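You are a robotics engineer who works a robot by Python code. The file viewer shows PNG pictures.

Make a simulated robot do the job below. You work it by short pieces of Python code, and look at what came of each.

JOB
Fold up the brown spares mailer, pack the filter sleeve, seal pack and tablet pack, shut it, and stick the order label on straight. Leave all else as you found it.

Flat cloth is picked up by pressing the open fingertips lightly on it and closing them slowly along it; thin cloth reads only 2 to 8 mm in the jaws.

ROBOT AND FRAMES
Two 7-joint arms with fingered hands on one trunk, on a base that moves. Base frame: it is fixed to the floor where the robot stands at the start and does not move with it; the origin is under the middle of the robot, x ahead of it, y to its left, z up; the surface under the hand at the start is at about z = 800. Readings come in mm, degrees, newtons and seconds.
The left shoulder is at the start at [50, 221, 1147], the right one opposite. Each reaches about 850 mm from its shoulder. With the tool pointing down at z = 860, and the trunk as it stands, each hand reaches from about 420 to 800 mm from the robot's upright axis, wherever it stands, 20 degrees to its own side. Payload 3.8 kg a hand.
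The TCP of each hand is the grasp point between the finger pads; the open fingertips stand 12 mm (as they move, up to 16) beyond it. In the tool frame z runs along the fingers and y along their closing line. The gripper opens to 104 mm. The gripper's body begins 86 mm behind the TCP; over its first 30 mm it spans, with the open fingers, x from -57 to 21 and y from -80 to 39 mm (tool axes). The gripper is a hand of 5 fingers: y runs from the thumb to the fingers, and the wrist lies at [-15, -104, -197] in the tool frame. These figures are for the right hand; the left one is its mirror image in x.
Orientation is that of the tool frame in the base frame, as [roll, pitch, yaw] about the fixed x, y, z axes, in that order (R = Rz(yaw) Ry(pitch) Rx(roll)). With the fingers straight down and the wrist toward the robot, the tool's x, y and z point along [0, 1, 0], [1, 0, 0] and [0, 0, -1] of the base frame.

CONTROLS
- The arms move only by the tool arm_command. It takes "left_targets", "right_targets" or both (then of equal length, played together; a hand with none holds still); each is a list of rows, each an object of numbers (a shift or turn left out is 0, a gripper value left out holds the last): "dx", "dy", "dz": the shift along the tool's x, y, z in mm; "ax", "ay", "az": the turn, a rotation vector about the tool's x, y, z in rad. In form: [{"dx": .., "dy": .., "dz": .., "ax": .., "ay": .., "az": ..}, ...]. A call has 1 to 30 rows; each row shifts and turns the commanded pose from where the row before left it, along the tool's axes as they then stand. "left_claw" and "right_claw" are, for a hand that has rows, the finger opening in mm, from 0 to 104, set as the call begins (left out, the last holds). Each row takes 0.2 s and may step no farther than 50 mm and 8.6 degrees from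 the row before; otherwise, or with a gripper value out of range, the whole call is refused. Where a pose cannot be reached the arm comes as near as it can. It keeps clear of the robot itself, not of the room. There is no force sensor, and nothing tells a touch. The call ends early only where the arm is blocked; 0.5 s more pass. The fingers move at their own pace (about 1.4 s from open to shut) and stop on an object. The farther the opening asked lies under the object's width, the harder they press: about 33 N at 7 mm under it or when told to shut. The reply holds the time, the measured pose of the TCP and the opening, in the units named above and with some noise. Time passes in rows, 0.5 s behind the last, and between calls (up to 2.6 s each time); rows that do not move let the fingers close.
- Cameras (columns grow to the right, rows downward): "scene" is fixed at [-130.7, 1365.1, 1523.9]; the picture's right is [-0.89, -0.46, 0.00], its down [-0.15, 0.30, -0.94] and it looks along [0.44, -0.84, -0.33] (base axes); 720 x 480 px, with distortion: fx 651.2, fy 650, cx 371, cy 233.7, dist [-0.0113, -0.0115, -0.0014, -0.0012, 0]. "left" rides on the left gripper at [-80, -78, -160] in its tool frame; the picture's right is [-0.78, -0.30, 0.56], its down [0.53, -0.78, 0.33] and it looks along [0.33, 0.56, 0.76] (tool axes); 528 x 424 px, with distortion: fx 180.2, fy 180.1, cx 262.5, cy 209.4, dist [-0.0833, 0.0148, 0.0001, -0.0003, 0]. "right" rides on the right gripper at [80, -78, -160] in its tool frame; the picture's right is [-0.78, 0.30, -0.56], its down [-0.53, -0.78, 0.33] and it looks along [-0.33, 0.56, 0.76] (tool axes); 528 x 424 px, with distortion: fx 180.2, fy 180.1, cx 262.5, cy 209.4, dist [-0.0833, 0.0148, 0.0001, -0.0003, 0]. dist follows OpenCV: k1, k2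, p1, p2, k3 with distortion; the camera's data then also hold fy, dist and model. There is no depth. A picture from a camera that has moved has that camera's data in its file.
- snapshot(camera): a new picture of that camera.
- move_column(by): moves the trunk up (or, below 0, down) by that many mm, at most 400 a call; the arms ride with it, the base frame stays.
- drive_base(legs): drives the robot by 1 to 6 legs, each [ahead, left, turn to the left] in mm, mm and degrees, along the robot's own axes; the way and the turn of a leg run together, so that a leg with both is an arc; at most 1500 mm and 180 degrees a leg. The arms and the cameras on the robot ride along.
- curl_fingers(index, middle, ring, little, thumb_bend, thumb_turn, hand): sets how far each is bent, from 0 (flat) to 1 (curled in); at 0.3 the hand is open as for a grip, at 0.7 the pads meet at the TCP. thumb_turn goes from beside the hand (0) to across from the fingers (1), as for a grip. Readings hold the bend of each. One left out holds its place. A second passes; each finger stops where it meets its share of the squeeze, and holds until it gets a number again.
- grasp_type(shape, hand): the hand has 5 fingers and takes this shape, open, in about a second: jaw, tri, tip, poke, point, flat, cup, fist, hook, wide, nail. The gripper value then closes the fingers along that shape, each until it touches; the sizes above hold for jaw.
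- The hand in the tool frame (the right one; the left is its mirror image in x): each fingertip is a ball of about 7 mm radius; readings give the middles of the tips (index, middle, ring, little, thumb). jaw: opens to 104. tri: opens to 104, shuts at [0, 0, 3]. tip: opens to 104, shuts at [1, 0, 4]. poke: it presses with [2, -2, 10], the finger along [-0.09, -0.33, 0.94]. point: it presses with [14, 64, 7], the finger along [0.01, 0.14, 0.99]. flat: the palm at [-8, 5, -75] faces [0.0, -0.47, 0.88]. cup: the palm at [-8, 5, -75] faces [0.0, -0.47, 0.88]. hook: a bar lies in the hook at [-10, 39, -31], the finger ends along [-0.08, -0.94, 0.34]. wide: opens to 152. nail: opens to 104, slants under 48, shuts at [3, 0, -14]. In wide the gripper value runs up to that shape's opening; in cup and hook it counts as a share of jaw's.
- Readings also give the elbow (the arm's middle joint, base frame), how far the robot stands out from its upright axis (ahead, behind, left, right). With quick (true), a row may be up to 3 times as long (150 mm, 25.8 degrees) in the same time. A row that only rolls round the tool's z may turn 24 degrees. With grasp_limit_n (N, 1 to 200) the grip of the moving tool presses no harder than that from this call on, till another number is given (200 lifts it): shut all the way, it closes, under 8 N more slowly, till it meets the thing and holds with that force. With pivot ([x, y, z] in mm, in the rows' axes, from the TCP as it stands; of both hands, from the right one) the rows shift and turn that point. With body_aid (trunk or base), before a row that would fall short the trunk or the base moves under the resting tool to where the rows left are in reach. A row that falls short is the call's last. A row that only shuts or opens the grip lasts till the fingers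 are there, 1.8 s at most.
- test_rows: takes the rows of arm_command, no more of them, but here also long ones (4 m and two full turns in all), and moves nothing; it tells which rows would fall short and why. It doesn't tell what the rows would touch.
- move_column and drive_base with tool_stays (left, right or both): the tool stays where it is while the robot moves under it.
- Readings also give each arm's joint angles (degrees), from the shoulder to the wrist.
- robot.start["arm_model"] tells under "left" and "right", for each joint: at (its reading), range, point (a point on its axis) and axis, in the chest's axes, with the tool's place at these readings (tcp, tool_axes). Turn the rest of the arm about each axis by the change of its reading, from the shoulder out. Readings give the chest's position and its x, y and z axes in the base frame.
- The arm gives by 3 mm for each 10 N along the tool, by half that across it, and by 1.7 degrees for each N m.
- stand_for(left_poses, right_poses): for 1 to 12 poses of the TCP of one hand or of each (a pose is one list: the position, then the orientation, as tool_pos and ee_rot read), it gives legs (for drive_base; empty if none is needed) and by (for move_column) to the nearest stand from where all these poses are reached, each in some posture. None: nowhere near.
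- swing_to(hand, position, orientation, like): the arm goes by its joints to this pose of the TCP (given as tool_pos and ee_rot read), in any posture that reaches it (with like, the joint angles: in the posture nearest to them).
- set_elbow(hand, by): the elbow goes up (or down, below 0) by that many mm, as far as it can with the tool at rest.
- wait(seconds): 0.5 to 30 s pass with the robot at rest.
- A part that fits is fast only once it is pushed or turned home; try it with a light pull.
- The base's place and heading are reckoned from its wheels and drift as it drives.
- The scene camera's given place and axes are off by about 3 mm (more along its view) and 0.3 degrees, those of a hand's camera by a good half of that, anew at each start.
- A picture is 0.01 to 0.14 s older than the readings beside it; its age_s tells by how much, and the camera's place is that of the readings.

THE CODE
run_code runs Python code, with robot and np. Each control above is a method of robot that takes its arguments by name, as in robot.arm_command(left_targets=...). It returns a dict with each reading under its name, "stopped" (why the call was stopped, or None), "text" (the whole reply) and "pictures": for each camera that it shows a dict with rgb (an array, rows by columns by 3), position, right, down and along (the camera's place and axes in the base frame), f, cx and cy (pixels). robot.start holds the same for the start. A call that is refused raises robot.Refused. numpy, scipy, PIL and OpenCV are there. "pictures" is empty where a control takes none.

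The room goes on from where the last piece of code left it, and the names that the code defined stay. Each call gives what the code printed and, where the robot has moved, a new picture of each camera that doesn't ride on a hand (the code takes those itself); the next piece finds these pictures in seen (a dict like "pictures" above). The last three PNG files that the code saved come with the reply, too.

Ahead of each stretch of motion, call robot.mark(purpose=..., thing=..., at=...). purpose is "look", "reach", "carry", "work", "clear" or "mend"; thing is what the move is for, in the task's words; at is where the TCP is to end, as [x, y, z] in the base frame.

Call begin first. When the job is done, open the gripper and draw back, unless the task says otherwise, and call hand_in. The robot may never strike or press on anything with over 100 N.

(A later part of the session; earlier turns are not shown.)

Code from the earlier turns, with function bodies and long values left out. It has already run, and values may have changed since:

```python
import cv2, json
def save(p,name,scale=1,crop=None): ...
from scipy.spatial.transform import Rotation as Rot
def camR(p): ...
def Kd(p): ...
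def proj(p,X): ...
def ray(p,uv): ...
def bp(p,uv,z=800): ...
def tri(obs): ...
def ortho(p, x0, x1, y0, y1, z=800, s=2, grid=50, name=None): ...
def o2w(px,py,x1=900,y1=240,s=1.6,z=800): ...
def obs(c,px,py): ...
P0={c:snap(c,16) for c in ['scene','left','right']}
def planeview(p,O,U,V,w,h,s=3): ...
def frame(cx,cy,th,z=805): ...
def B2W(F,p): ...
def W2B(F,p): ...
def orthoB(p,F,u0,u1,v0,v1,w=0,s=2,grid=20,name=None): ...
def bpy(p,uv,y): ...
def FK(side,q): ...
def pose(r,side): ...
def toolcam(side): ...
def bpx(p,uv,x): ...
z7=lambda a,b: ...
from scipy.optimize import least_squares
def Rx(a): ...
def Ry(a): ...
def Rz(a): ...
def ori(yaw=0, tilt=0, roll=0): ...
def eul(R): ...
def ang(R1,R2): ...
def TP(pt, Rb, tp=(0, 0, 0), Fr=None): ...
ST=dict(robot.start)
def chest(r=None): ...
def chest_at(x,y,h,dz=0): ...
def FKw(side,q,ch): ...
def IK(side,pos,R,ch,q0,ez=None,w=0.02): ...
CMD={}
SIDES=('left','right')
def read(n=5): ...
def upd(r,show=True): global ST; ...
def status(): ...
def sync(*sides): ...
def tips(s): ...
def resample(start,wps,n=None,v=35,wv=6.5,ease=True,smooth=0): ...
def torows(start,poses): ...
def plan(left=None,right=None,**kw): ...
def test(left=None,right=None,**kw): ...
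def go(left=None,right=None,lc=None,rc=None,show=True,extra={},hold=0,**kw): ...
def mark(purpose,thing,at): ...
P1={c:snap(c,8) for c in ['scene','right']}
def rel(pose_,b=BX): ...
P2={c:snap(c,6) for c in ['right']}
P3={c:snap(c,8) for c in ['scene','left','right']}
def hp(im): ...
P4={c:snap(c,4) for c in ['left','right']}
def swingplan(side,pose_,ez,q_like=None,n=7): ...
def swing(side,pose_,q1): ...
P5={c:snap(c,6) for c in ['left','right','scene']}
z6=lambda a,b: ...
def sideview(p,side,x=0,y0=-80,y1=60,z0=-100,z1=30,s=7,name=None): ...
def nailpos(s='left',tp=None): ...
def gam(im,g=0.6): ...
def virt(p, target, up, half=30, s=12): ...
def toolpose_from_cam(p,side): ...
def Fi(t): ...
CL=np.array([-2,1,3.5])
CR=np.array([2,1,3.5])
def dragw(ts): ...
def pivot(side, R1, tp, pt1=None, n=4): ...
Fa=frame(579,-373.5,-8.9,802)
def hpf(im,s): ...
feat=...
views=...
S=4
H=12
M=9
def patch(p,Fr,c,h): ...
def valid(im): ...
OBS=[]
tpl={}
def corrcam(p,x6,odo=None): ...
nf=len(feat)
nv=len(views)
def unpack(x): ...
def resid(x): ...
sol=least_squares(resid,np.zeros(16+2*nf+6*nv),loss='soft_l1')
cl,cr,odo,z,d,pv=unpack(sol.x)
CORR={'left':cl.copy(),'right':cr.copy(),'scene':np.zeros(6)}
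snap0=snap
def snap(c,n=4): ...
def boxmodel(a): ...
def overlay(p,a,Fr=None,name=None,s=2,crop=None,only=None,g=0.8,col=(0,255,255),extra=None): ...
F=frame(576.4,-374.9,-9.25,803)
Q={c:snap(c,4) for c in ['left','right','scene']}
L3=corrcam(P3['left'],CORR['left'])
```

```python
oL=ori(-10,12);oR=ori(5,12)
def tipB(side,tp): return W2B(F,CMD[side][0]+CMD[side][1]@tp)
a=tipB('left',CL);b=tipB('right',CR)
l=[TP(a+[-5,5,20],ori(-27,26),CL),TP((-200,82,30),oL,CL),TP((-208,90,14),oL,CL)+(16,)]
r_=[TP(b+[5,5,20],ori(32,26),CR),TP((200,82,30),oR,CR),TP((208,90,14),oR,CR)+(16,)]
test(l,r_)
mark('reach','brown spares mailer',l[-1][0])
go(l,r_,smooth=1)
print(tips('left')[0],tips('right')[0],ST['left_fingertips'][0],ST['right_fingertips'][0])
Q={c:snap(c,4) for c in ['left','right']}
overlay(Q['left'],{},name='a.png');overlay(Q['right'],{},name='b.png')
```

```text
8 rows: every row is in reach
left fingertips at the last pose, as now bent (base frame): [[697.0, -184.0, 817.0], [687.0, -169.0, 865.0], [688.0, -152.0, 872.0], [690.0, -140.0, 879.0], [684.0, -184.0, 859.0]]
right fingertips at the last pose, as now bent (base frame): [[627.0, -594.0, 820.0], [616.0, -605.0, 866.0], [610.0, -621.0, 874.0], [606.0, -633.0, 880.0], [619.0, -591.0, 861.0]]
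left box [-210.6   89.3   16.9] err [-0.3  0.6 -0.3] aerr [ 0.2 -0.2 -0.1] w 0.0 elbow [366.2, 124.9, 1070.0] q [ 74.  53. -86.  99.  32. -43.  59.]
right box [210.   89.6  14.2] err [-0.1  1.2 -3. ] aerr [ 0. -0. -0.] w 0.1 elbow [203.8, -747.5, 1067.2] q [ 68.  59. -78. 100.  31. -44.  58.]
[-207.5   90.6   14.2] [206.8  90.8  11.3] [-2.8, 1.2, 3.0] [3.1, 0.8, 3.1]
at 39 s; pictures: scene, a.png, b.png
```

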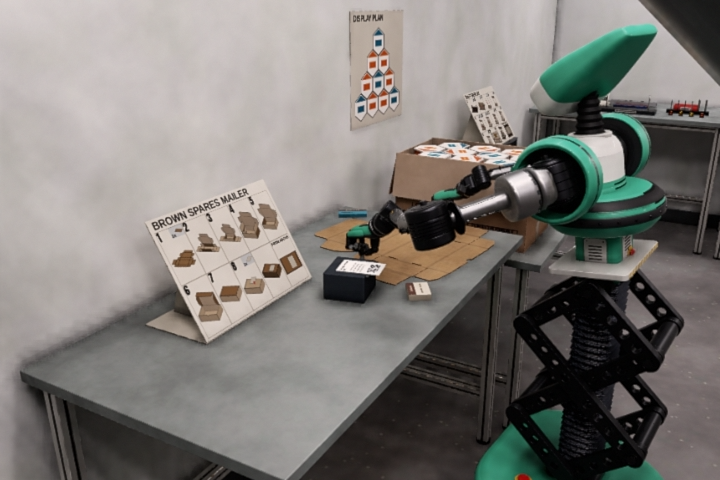

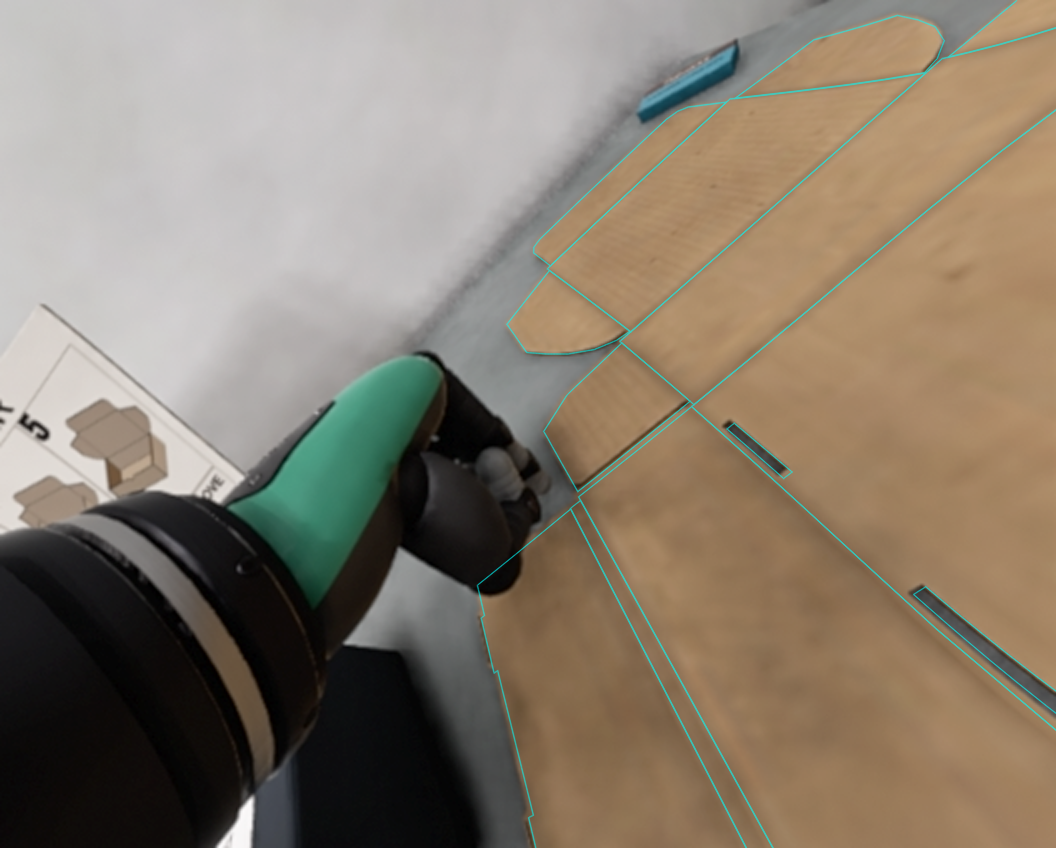

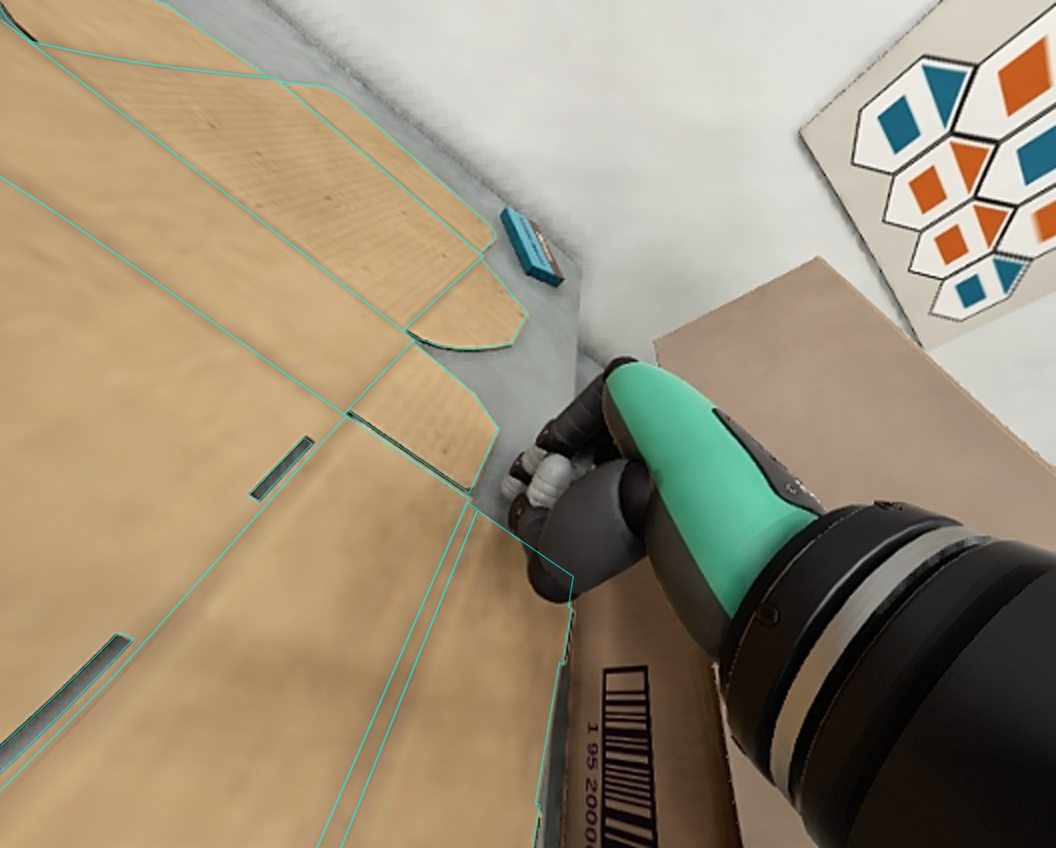

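```python
go([TP((-207,89,3.5),oL,CL)],[TP((207,89,4.5),oR,CR)],v=6)
print(tips('left')[0],tips('right')[0])
mark('carry','brown spares mailer',TP((202+22,80-22,4),oR,CR)[0])
go([TP((-200,81,3.5),oL,CL),TP((-200+22,81-22,3.5),oL,CL)],[TP((204,81,4),oR,CR),TP((204+22,81-22,4),oR,CR)],v=8)
print(tips('left')[0],tips('right')[0])
c=B2W(F,(22,-22,0)); F=frame(c[0],c[1],-9.25,803)
Q={c:snap(c,4) for c in ['left','right']}
overlay(Q['left'],{},name='a.png');overlay(Q['right'],{},name='b.png')
```

```text
left box [-209.8   87.1    8.3] err [-0.6 -0.6  1.6] aerr [ 0.2 -0.1 -0.1] w 0.0 elbow [364.5, 128.6, 1065.1] q [ 75.  53. -88.  98.  30. -42.  61.]
right box [210.6  87.7   7.4] err [ 1.5  0.2 -0.3] aerr [ 0.3 -0.1  0.1] w 0.1 elbow [201.8, -747.9, 1060.5] q [ 67.  58. -78. 100.  30. -43.  59.]
[-206.8   88.4    5.6] [207.4  88.9   4.5]
left box [-181.    57.1    6.7] err [-0.8 -0.5 -0. ] aerr [ 0.2 -0.1 -0.2] w 0.0 elbow [360.8, 128.6, 1059.4] q [ 72.  53. -87. 106.  25. -48.  66.]
right box [230.1  57.6   8.1] err [2.  0.2 0.9] aerr [ 0.3 -0.1  0.1] w 0.1 elbow [173.2, -763.9, 1070.7] q [ 64.  65. -78. 106.  28. -42.  61.]
[-178.5   57.5    3.5] [228.2  59.    6.1]
at 42 s; pictures: scene, a.png, b.png
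```

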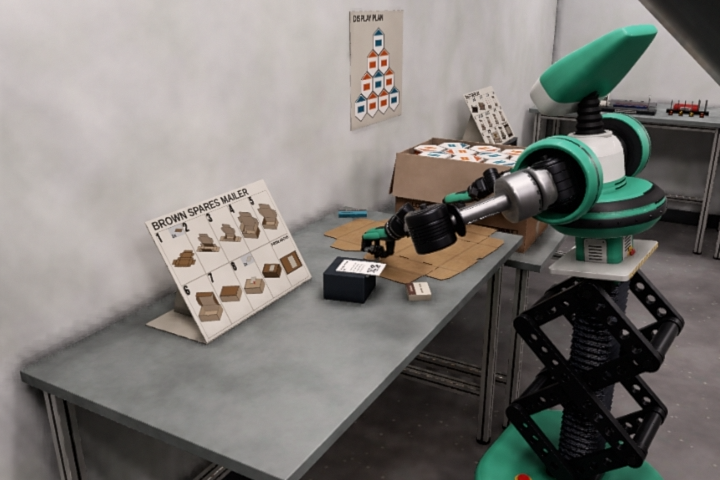

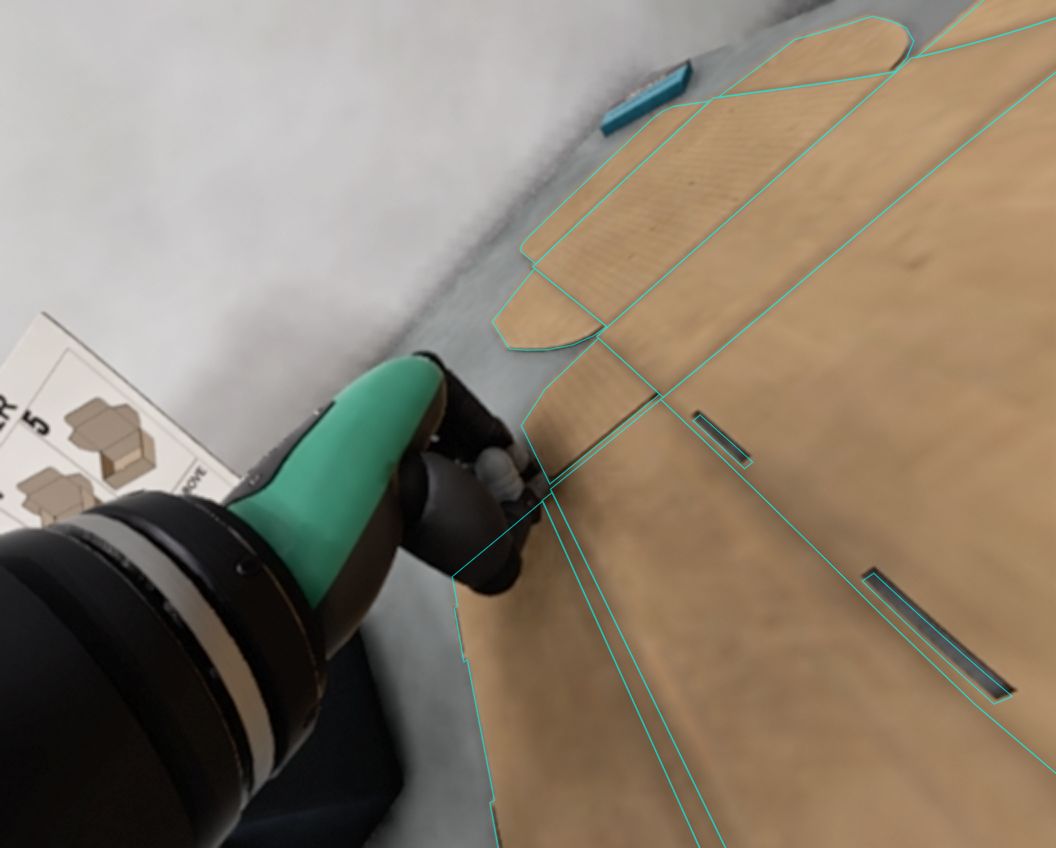

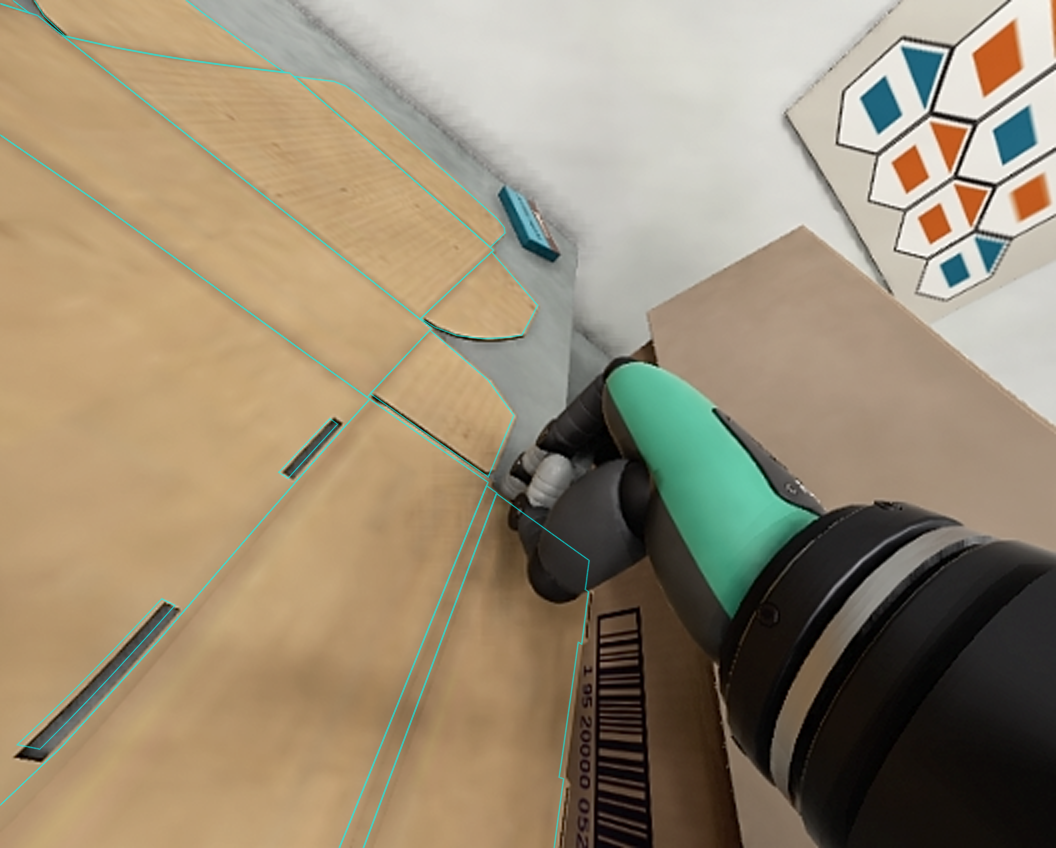

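```python
def leg(p0,p1):
    d=np.array([p1[0]-p0[0],p1[1]-p0[1],0]); t=p1[2]-p0[2]; k=1 if abs(t)<1e-3 else np.radians(t/2)/np.sin(np.radians(t/2))
    b=Rz(-(p0[2]+t/2))@d*k; return [float(b[0]),float(b[1]),float(t)]
def drive(targets,**kw):
    p0=list(ST['robot x, y, heading']); legs=[];p=p0
    for t in targets: legs.append(leg(p,t));p=t
    print('legs',np.round(legs,1).tolist())
    r=robot.drive_base(legs=legs,**kw); upd(r,False); p1=ST['robot x, y, heading']; print('now',p1)
    M=Rz(p1[2]-p0[2]); 
    stays=kw.get('tool_stays')
    for s in SIDES:
        if stays in (s,'both'): continue
        CMD[s]=(np.array([p1[0],p1[1],0])+M@(CMD[s][0]-[p0[0],p0[1],0]),M@CMD[s][1])
    return p0,p1
p0=np.array(ST['robot x, y, heading']); print(p0,F['O'])
relb=Rz(-p0[2])@(F['O']-[p0[0],p0[1],0]); dh=-9.25-p0[2]
def robotfor(x,y,h): hh=h-dh; q=np.array([x,y,0])-Rz(hh)@relb; return [q[0],q[1],hh]
mark('carry','brown spares mailer',B2W(frame(395,-421,-3,803),(205,81,7)))
p0,p1=drive([robotfor(519,-415,-9),robotfor(395,-421,-3)])
c=np.array([p1[0],p1[1],0])+Rz(p1[2])@relb; F=frame(c[0],c[1],p1[2]+dh,803); print(F['O'],p1[2]+dh); status()
Q={c:snap(c,4) for c in ['left','right']}
orthoB(Q['left'],F,-320,320,-200,200,s=2,name='a.png');orthoB(Q['right'],F,-320,320,-200,200,s=2,name='b.png')
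```

```text
[  64.4 -265.8   -9.1] [ 551.1 -393.1  803. ]
legs [[-28.5, -28.9, 0.2], [-127.9, -71.1, 6.0]]
now [-101.4, -349.3, -2.4]
[ 396.9 -418.9  803. ] -2.5500000000000003
left box [-202.7   75.8   10.5] err [-0.4 -3.9  3.8] aerr [ 0.1  0.1 -0.2] w 0.0 elbow [147.8, 77.6, 1063.7] q [ 73.  53. -87. 106.  26. -48.  66.]
right box [206.6  76.5  11.1] err [ 0.4 -3.   3.9] aerr [0.4 0.  0. ] w 0.1 elbow [62.0, -828.1, 1069.0] q [ 64.  65. -78. 106.  28. -42.  61.]
at 44 s; pictures: scene, a.png, b.png
```

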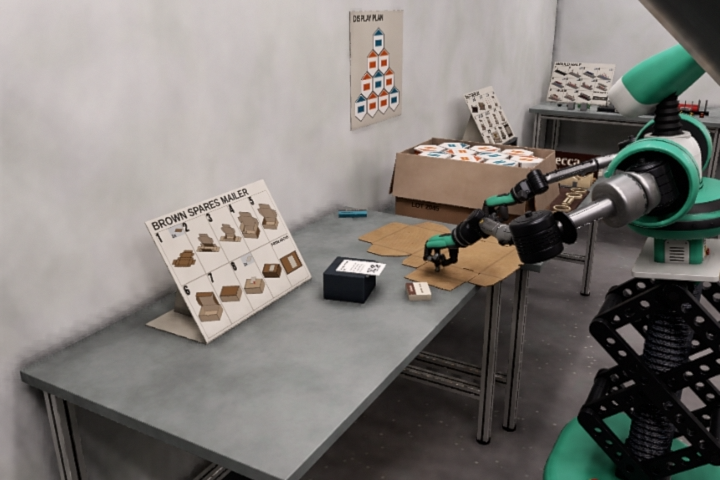

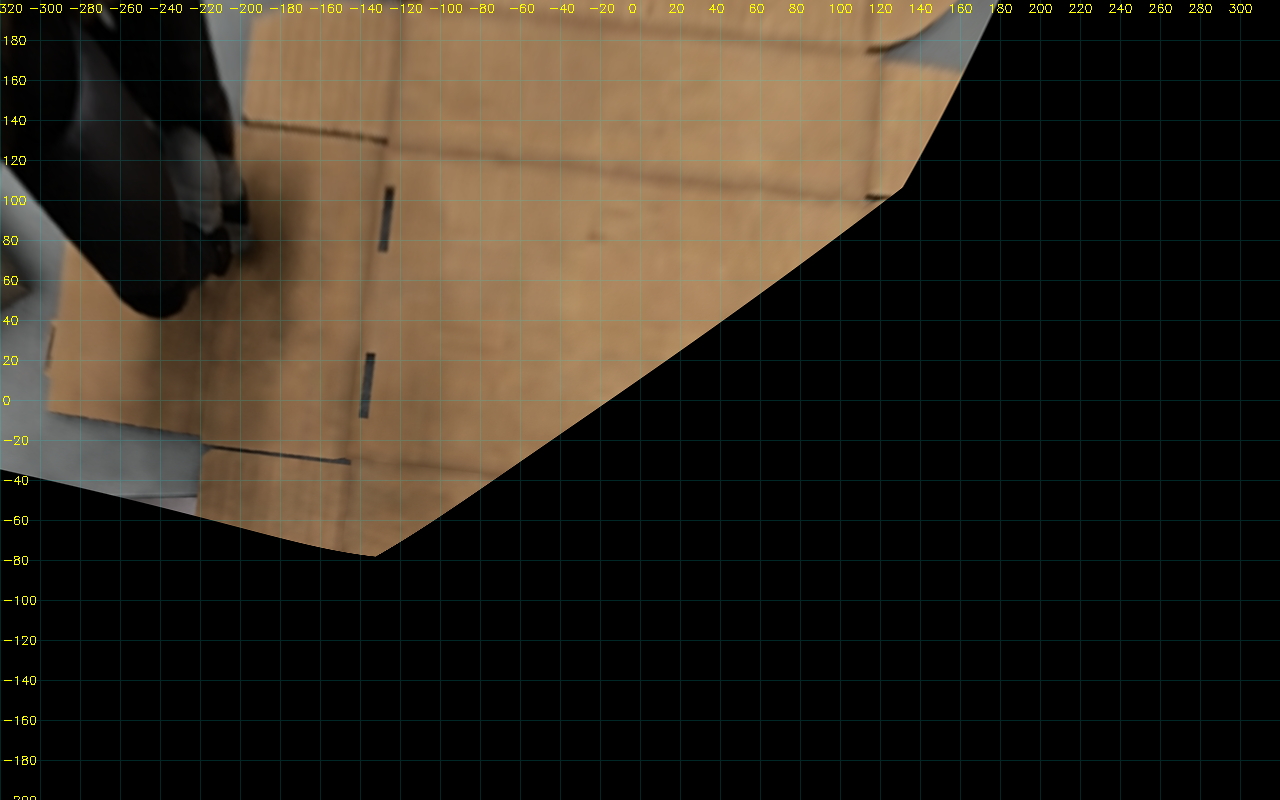

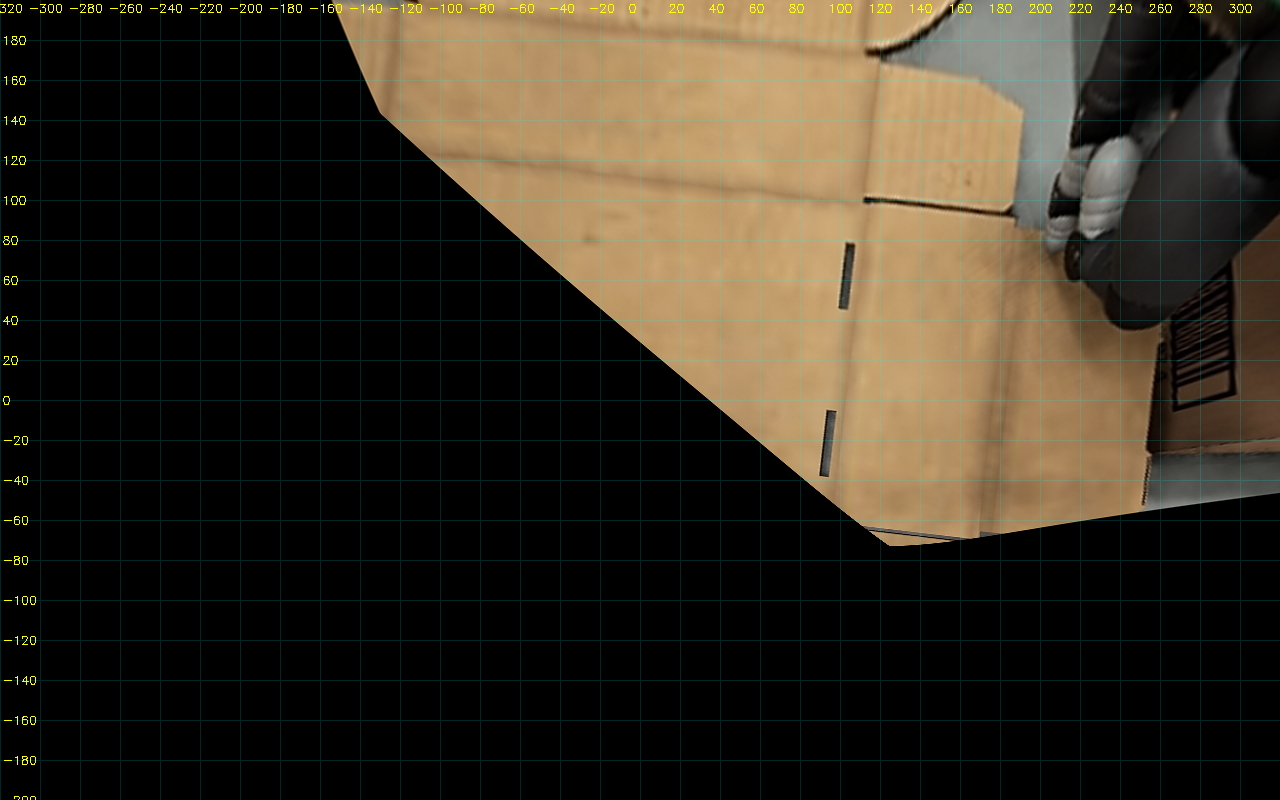

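```python
F=frame(432.4,-403.7,-9.65,803)
oL=ori(-5,10);oR=ori(12,10)
a=tipB('left',CL);b=tipB('right',CR);print(a,b)
mark('mend','brown spares mailer',TP((-208,90,3),oL,CL)[0])
go([TP(a+[0,3,12],oL,CL),TP((-208,88,15),oL,CL),TP((-208,90,11),oL,CL)],[TP(b+[0,1,10],oR,CR),TP((209,88,14),oR,CR),TP((210,90,11),oR,CR)],v=18,hold=1)
print(tips('left')[0],tips('right')[0],ST['chest position'],ST['robot x, y, heading'])
Q={c:snap(c,4) for c in ['left','right']}
overlay(Q['left'],{},name='a.png');overlay(Q['right'],{},name='b.png')
```

```text
[-187.5   23.2    3.5] [213.4  73.1   4. ]
left box [-210.6   85.1   17.7] err [-0.5 -3.5  3.4] aerr [ 0.1  0.2 -0.4] w 0.0 elbow [177.2, 47.6, 1069.3] q [ 77.  45. -86.  87.  41. -41.  49.]
right box [210.7  87.6  17. ] err [-1.6 -1.3  2.7] aerr [0.5 0.  0.2] w 0.1 elbow [74.9, -822.3, 1070.1] q [ 67.  62. -77. 102.  35. -44.  55.]
[-208.3   85.    14.3] [208.2  87.5  14.4] [-89.1, -349.9, 1151.8] [-101.3, -349.3, -2.4]
at 46 s; pictures: scene, a.png, b.png
```

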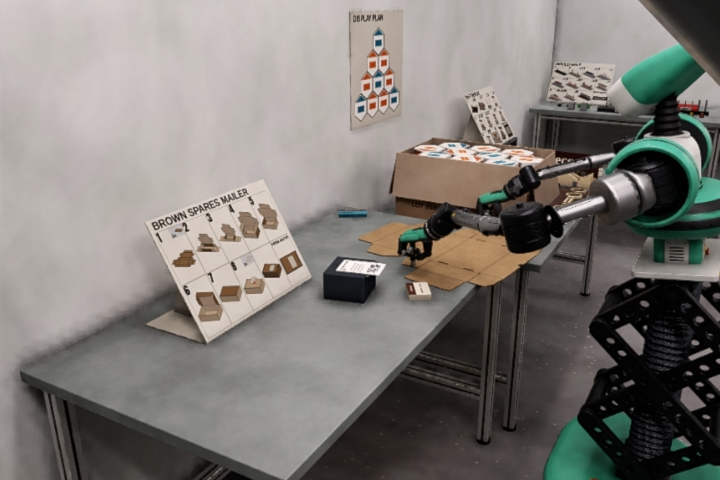

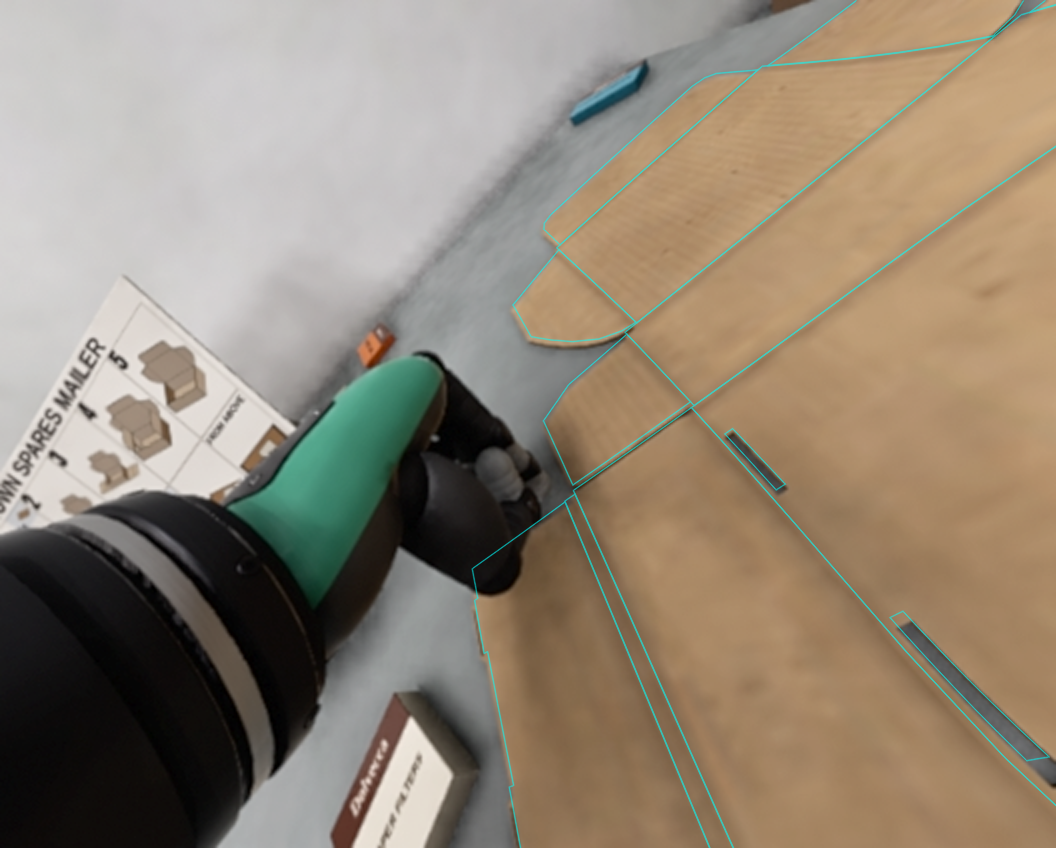

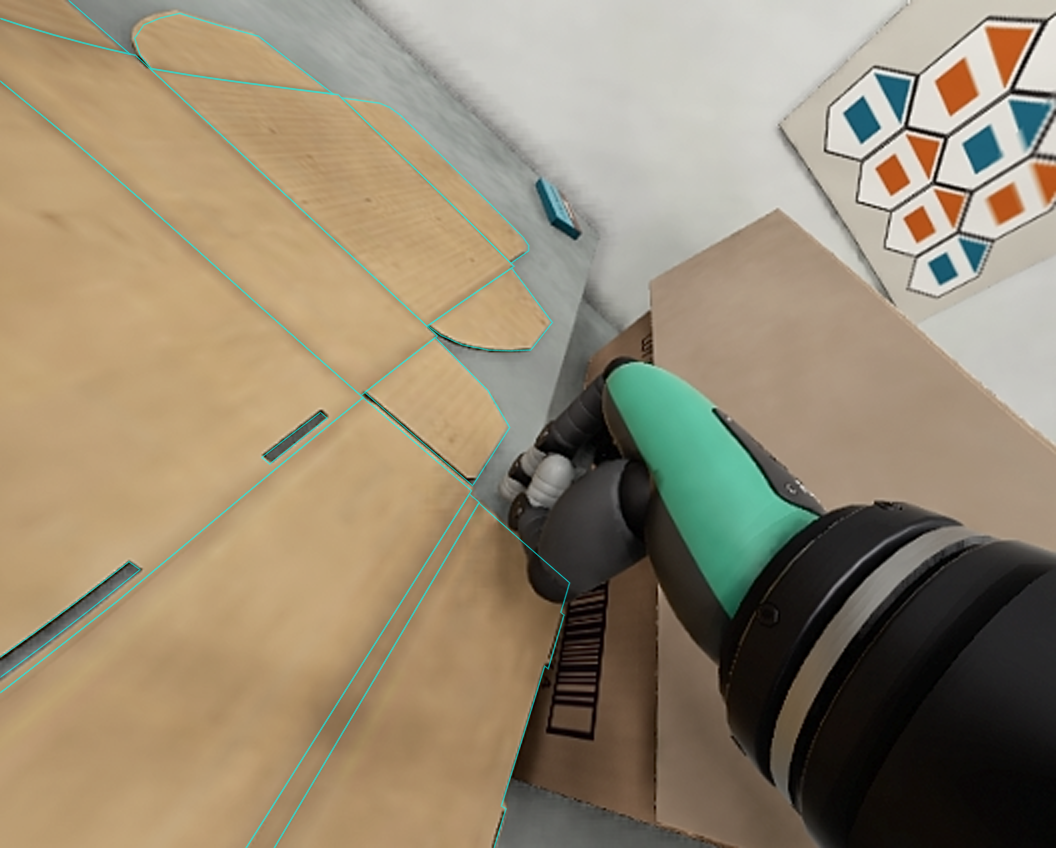

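```python
def resync(*sides,k=0.6):
    for s in (sides or SIDES):
        p,R=pose(ST,s); c,C=CMD[s]
        CMD[s]=(c+k*(p-c),Rot.from_rotvec(k*Rot.from_matrix(R@C.T).as_rotvec()).as_matrix()@C)
resync(k=1)
Fs=(432.4,-403.7,-9.65);Fe=(396,-412,-3.0)
Fi=lambda t: frame(*(np.array(Fs)+(np.array(Fe)-np.array(Fs))*t),803)
mark('carry','brown spares mailer',TP((206,80,3),oR,CR,Fi(1))[0])
go([TP((-207,88,3),oL,CL)]+[TP((-200,80,3),oL,CL,Fi(t)) for t in (0,.33,.66,1)],[TP((208,89,3.3),oR,CR),TP((207,86,3.3),oR,CR)]+[TP((206,80,3.3),oR,CR,Fi(t)) for t in (.33,.66,1)],v=9)
F=Fi(1);print(tips('left')[0],tips('right')[0])
Q={c:snap(c,4) for c in ['left','right']}
orthoB(Q['left'],F,-320,160,-120,200,s=2.5,name='a.png');orthoB(Q['right'],F,-160,320,-120,200,s=2.5,name='b.png')
```

```text
left box [-196.4   21.     7.3] err [-0.8  0.8  1. ] aerr [-0.1 -0.   0.4] w 0.0 elbow [153.1, 71.1, 1056.0] q [ 72.  51. -85. 104.  27. -53.  68.]
right box [214.   65.9   6.9] err [ 1.9 -2.1  0.3] aerr [ 0.1  0.1 -0. ] w 0.1 elbow [59.2, -832.3, 1075.4] q [ 66.  66. -78. 104.  38. -38.  49.]
[-200.4   79.4    3.9] [207.7  75.1   4.8]
at 50 s; pictures: scene, a.png, b.png
```

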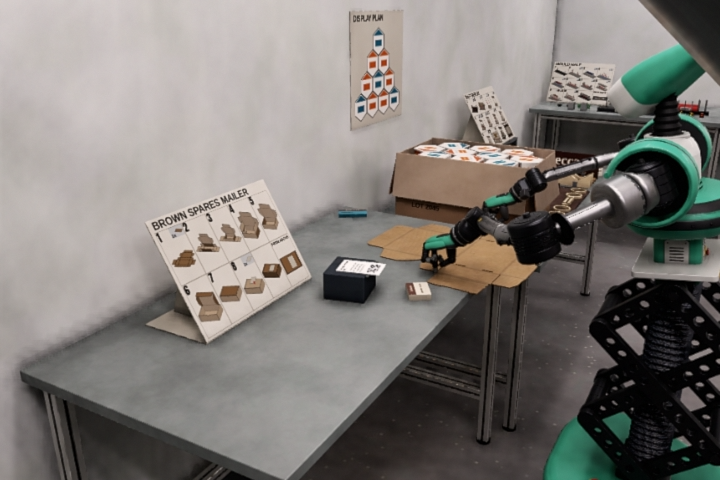

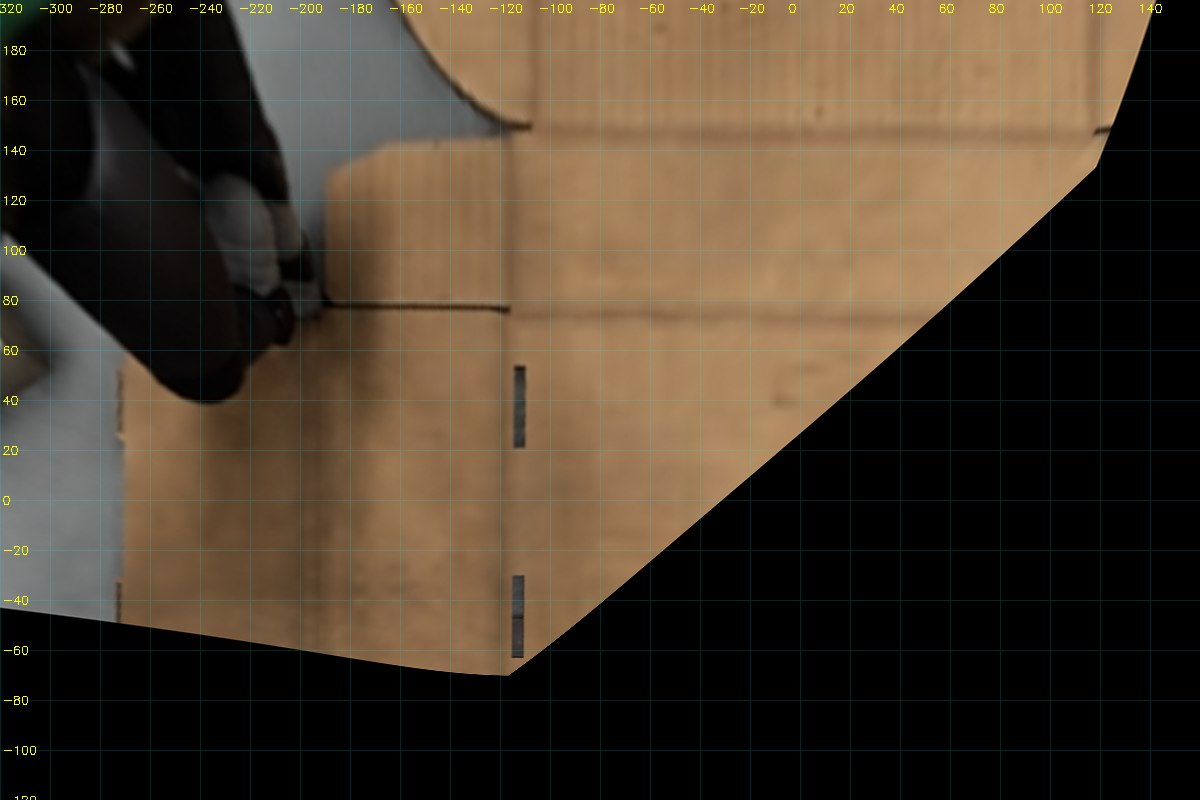

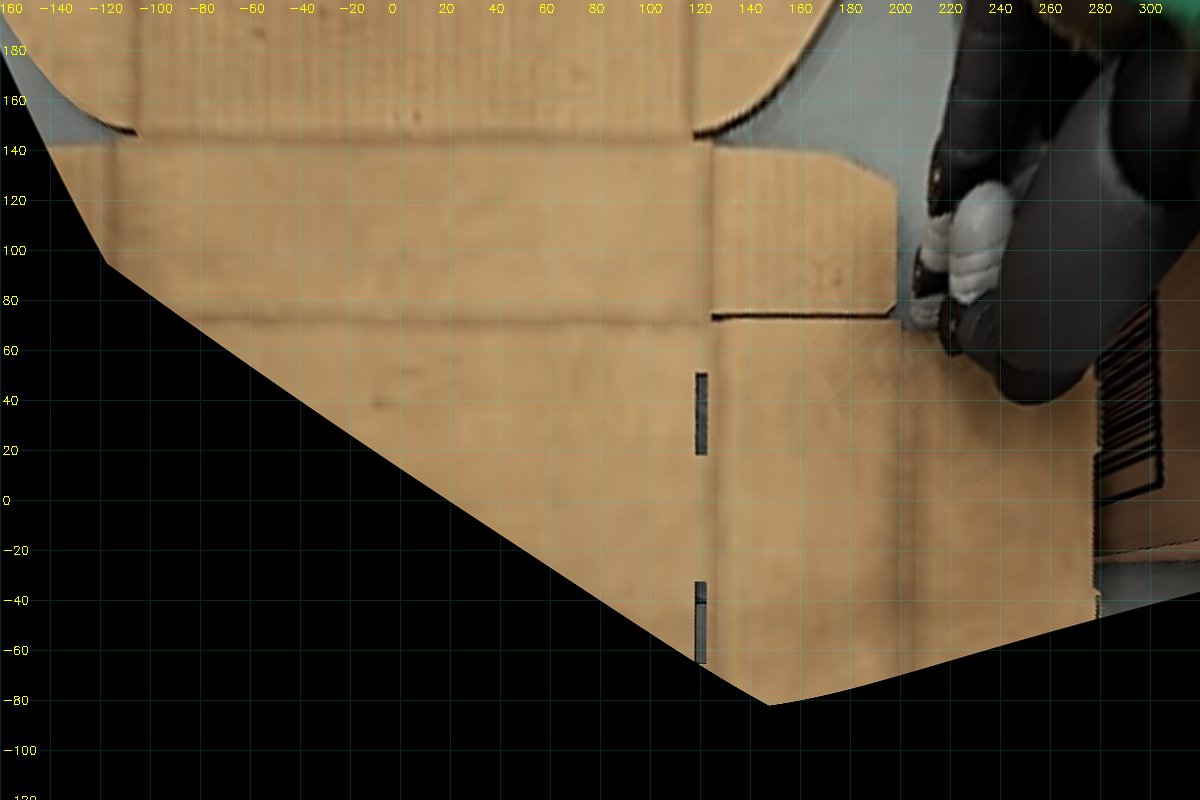

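```python
F=frame(389.8,-415.7,-3.5,803)
def chain(P0_,tip,Ls,dors,ratio):
    # planar finger from P0_ to tip, bulging toward dors
    d=tip-P0_; D=np.linalg.norm(d); e=d/D; n=dors-e*(dors@e); n/=np.linalg.norm(n)
    best=None
    for a in np.radians(np.arange(0,125,2.5)):
        an=np.array([0,-a,-a*(1+ratio)]); pts=np.cumsum(np.c_[np.cos(an),np.sin(an)]*np.array(Ls)[:,None],0)
        er=abs(np.linalg.norm(pts[-1])-D)
        if best is None or er<best[0]: best=(er,pts)
    pts=best[1]; t=-np.arctan2(pts[-1,1],pts[-1,0]); M=np.array([[np.cos(t),-np.sin(t)],[np.sin(t),np.cos(t)]])
    pts=pts@M.T*D/np.linalg.norm(pts[-1])
    return [P0_]+[P0_+e*x+n*y for x,y in pts]
def handmodel(side,tp):
    tp=np.array(tp,float).copy(); m=np.array([1,1,1.]) if side=='right' else np.array([-1,1,1.]); tp*=m
    S=[]
    def cap(n,a,b,r,r2=None):
        a=np.array(a,float);b=np.array(b,float);k=max(2,int(np.linalg.norm(b-a)/7)+1)
        for t in np.linspace(0,1,k): S.append((n,(a+(b-a)*t)*m,r+((r2 or r)-r)*t))
    cap('wrist',(-15,-104,-197),(-15,-100,-192),44);cap('flange',(-15,-95,-185),(-15,-57,-134),35)
    cap('cam',(20,-72,-155),(82,-82,-166),16,22)
    for x in (9,-15,-42): cap('palm',(x,-35,-112),(x,22,-79),14)
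    for i,(n,x,L) in enumerate((('index',12,1),('middle',-8,1.02),('ring',-27,.97),('little',-46,.82))):
        mc=np.array([x,24-(3,0,3,8)[i]+3,-77-(0,0,1,4)[i]]); d=tp[i]-mc
        c=chain(mc,tp[i],np.array([47,25,17])*L,np.array([0,d[2],-d[1]]),0.7)
        for j in range(3): cap(n,c[j],c[j+1],(10,9,8)[j],(9,8,7)[j])
    cm=np.array([3,-22,-92.]); d=tp[4]-cm
    c=chain(cm,tp[4],np.array([50,30,22]),np.array([0.3*np.sign(d[0]),-d[2],d[1]]),1.0)
    for j in range(3): cap('thumb',c[j],c[j+1],(15,10,9)[j],(13,10,7.5)[j])
    return np.array([s[0] for s in S]),np.array([s[1] for s in S]),np.array([s[2] for s in S])
ENV={'disp':((636,0,838),(54,57,38),12),'label':((609.5,-6,877),(58,38,1),12),'sleeve':((471,-67.5,810),(28.5,37.5,10),30),'carton':((622,-950,880),(245,205,120),-1.4),'table':((700,8,788),(341,655,12.5),-1.4),'orange':((945,-112,808),(40,25,8),10),'blue':((945,-565,808),(42,25,8),38)}
def sdbox(X,b):
    c,h,t=b; q=np.abs((X-c)@Rz(t))-h
    return np.linalg.norm(np.maximum(q,0),axis=1)+np.minimum(q.max(1),0)
def sdpoly(X,poly):
    n=np.cross(poly[1]-poly[0],poly[2]-poly[0]);n/=np.linalg.norm(n); e1=(poly[1]-poly[0])/np.linalg.norm(poly[1]-poly[0]);e2=np.cross(n,e1)
    Y=X-poly[0];h=Y@n; q=np.c_[Y@e1,Y@e2]; pp=np.c_[(poly-poly[0])@e1,(poly-poly[0])@e2].astype(np.float32)
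    d=np.array([max(0,-cv2.pointPolygonTest(pp,(float(a),float(b)),True)) for a,b in q])
    return np.hypot(d,h)
CARD=np.array([[943,388,1066],[934,-34,1066],[776,-29,802],[785,393,802.]])
def clear(side,pose_,tp=None,ang_=None,Fr=None,other=None,lim=25,skip=()):
    names,pts,rad=handmodel(side,ST[side+'_fingertips'] if tp is None else tp); X=pose_[0]+pts@pose_[1].T; res={}
    for k,b in ENV.items(): res[k]=sdbox(X,b)-rad
    res['card']=sdpoly(X,CARD)-rad
    if ang_ is not None:
        Xb=W2B(Fr or F,X)
        for k,poly in boxmodel(ang_)[0].items():
            if not k.startswith('slot'): res[k]=sdpoly(Xb,poly)-rad-1
    if other is not None:
        os_='left' if side=='right' else 'right'; n2,p2,r2=handmodel(os_,other[1] if other[1] is not None else ST[os_+'_fingertips']); Y=other[0][0]+p2@other[0][1].T
        res['otherhand']=(np.linalg.norm(X[:,None]-Y[None],axis=2)-r2[None]).min(1)-rad
    out=[]
    for k,d in res.items():
        if k in skip: continue
        parts=[(d[names==n].min(),n) for n in dict.fromkeys(names)]; parts=[p for p in sorted(parts) if p[0]<lim][:3]
        if parts: out.append(k+':'+','.join('%s %.0f'%(n,v) for v,n in parts))
    return ' | '.join(out)
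def reach(side,pose_,ez=None,q0=None):
    q,e,a,el,wr=IK(side,*pose_,chest(),np.array(ST[side+'_joint angles']) if q0 is None else q0,ez or ST[side+'_elbow'][2],w=0.005)
    return 'q %s e %.0f/%.0f el %s'%(np.round(q).astype(int),e,a,np.round(el))
FLATL=np.array([[-20,104,-20],[6,106,-20],[30,102,-22],[54,85,-35],[-42,20,-55]])
IT=FLATL[0]
def arcpt(r,th,u,off=9): 
    t=np.radians(th); return np.array([u,78.5+r*np.cos(t)+off*np.sin(t),r*np.sin(t)-off*np.cos(t)])
for yaw,tilt in ((-55,0),(-70,0),(-65,-5)):
    print('---',yaw,tilt)
    for pt,th in [((-175,175,9),None),((-120,195,9),None)]+[(arcpt(118,t,-118),t) for t in (30,60,90,120)]:
        ps=TP(pt,ori(yaw,tilt),IT); print(th,clear('left',ps,FLATL,None if th is None else {'b':th}),' ',reach('left',ps))
```

```text
--- -55 0
None table:index 4,middle 4,ring 6   q [ 74  41 -76  61 103 -52 -49] e 0/0 el [ 186.   33. 1056.]
None table:index 4,middle 4,ring 6   q [ 77  33 -78  56 101 -51 -45] e 0/0 el [ 208.   -5. 1056.]
30 lid:index 3,middle 21 | dL:ring -10,middle -9,index -6   q [ 75  36 -69  64  92 -57 -38] e 0/0 el [ 199.   12. 1056.]
60 lid:index 3 | dL:middle -7,index -6,ring -1   q [ 71  44 -62  81  87 -62 -28] e 0/0 el [ 175.   47. 1056.]
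90 lid:index 3 | dL:index -8,middle -7,ring 13   q [ 66  53 -57  99  84 -64 -20] e 0/0 el [ 140.   83. 1056.]
120 lid:index 3 | dL:index -6,palm 3,middle 12   q [ 57  62 -53 113  82 -61 -14] e 0/0 el [  99.  113. 1056.]
--- -70 0
None label:flange 23 | table:index 4,middle 4,ring 6   q [ 76  22 -59  25  98 -71 -80] e 0/0 el [ 227.  -54. 1055.]
None table:index 4,middle 4,ring 6   q [ 79   8 -36  12  74 -71 -83] e 3/1 el [ 242. -114. 1071.]
30 lid:index 3,middle 18 | dL:ring -9,middle -8,index -7   q [ 76  19 -51  35  87 -73 -69] e 0/0 el [ 230.  -64. 1056.]
60 lid:index 3,middle 25 | dL:middle -10,index -9,ring 6   q [ 74  34 -57  62  93 -73 -54] e 0/0 el [ 204.    4. 1056.]
90 lid:index 3 | dL:index -10,middle 6,palm 11   q [ 70  46 -57  83  94 -72 -44] e 0/0 el [ 168.   55. 1056.]
120 lid:index 3 | dL:index 1,thumb 14,palm 19   q [ 64  56 -56 100  94 -67 -38] e 0/0 el [ 127.   94. 1056.]
--- -65 -5
None table:middle 4,index 4,ring 7   q [ 76  30 -67  42  97 -67 -64] e 0/0 el [ 214.  -18. 1056.]
None table:middle 4,index 4,ring 7   q [ 77  18 -62  32  90 -67 -63] e 0/0 el [ 231.  -71. 1056.]
30 lid:index 3,middle 18 | dL:middle -8,ring -7,index -6   q [ 76  24 -57  46  85 -72 -55] e 0/0 el [ 224.  -42. 1056.]
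60 lid:index 3 | dL:middle -9,index -8,ring 1   q [ 74  35 -56  68  85 -75 -43] e 0/0 el [ 201.    8. 1056.]
90 lid:index 3 | dL:index -9,middle 1,palm 7   q [ 70  45 -55  87  87 -75 -33] e 0/0 el [ 169.   55. 1056.]
120 lid:index 3 | dL:index 1,thumb 10,palm 14   q [ 64  55 -55 104  87 -71 -27] e 0/0 el [ 129.   92. 1056.]
at 50 s; pictures: none, as the robot has not moved
```

```python
a=tipB('left',CL);b=tipB('right',CR)
oR=ori(18,22); oF=ori(-58,2)
stage=TP((-180,165,50),oF,IT)
mark('reach','back wall of the mailer',stage[0])
l=[TP(a+[-2,3,22],ori(-12,10),CL),stage]
r_=[TP(b+[0,2,18],ori(8,10),CR),TP((35,-62,24),oR,CR),TP((30,-66,11),oR,CR)+(12,)]
test(l,r_)
go(l,r_,smooth=1)
upd(robot.grasp_type(shape='flat',hand='left'),False); print(ST['left_fingertips'],ST['left_bend'])
Q={c:snap(c,4) for c in ['left','right']}
overlay(Q['left'],{},name='a.png');overlay(Q['right'],{},name='b.png')
```

```text
10 rows: every row is in reach
left fingertips at the last pose, as now bent (base frame): [[530.0, -146.0, 826.0], [538.0, -136.0, 875.0], [551.0, -125.0, 883.0], [561.0, -118.0, 890.0], [526.0, -144.0, 870.0]]
right fingertips at the last pose, as now bent (base frame): [[317.0, -442.0, 814.0], [301.0, -459.0, 859.0], [299.0, -476.0, 865.0], [298.0, -489.0, 871.0], [299.0, -444.0, 853.0]]
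left box [-279.4  126.1   26.3] err [-1.3 -1.2 -0.1] aerr [-0.  -0.1  0.2] w 0.0 elbow [180.3, 47.6, 1079.8] q [ 80.  45. -81.  64. 111. -53. -53.]
right box [ 33.  -68.   13.7] err [ 0.4 -0.5 -0.2] aerr [-0.2  0.  -0.1] w 0.1 elbow [56.4, -808.9, 1017.5] q [ 50.  59. -83. 135.  -9. -62.  80.]
[[-10.6, 93.2, -20.1], [10.8, 103.5, -16.6], [32.1, 89.7, -16.2], [55.6, 66.7, -27.5], [-43.3, 53.9, -45.1]] [0.02, 0.02, 0.07, 0.15, 0.34, 0.21]
at 54 s; pictures: scene, a.png, b.png
```

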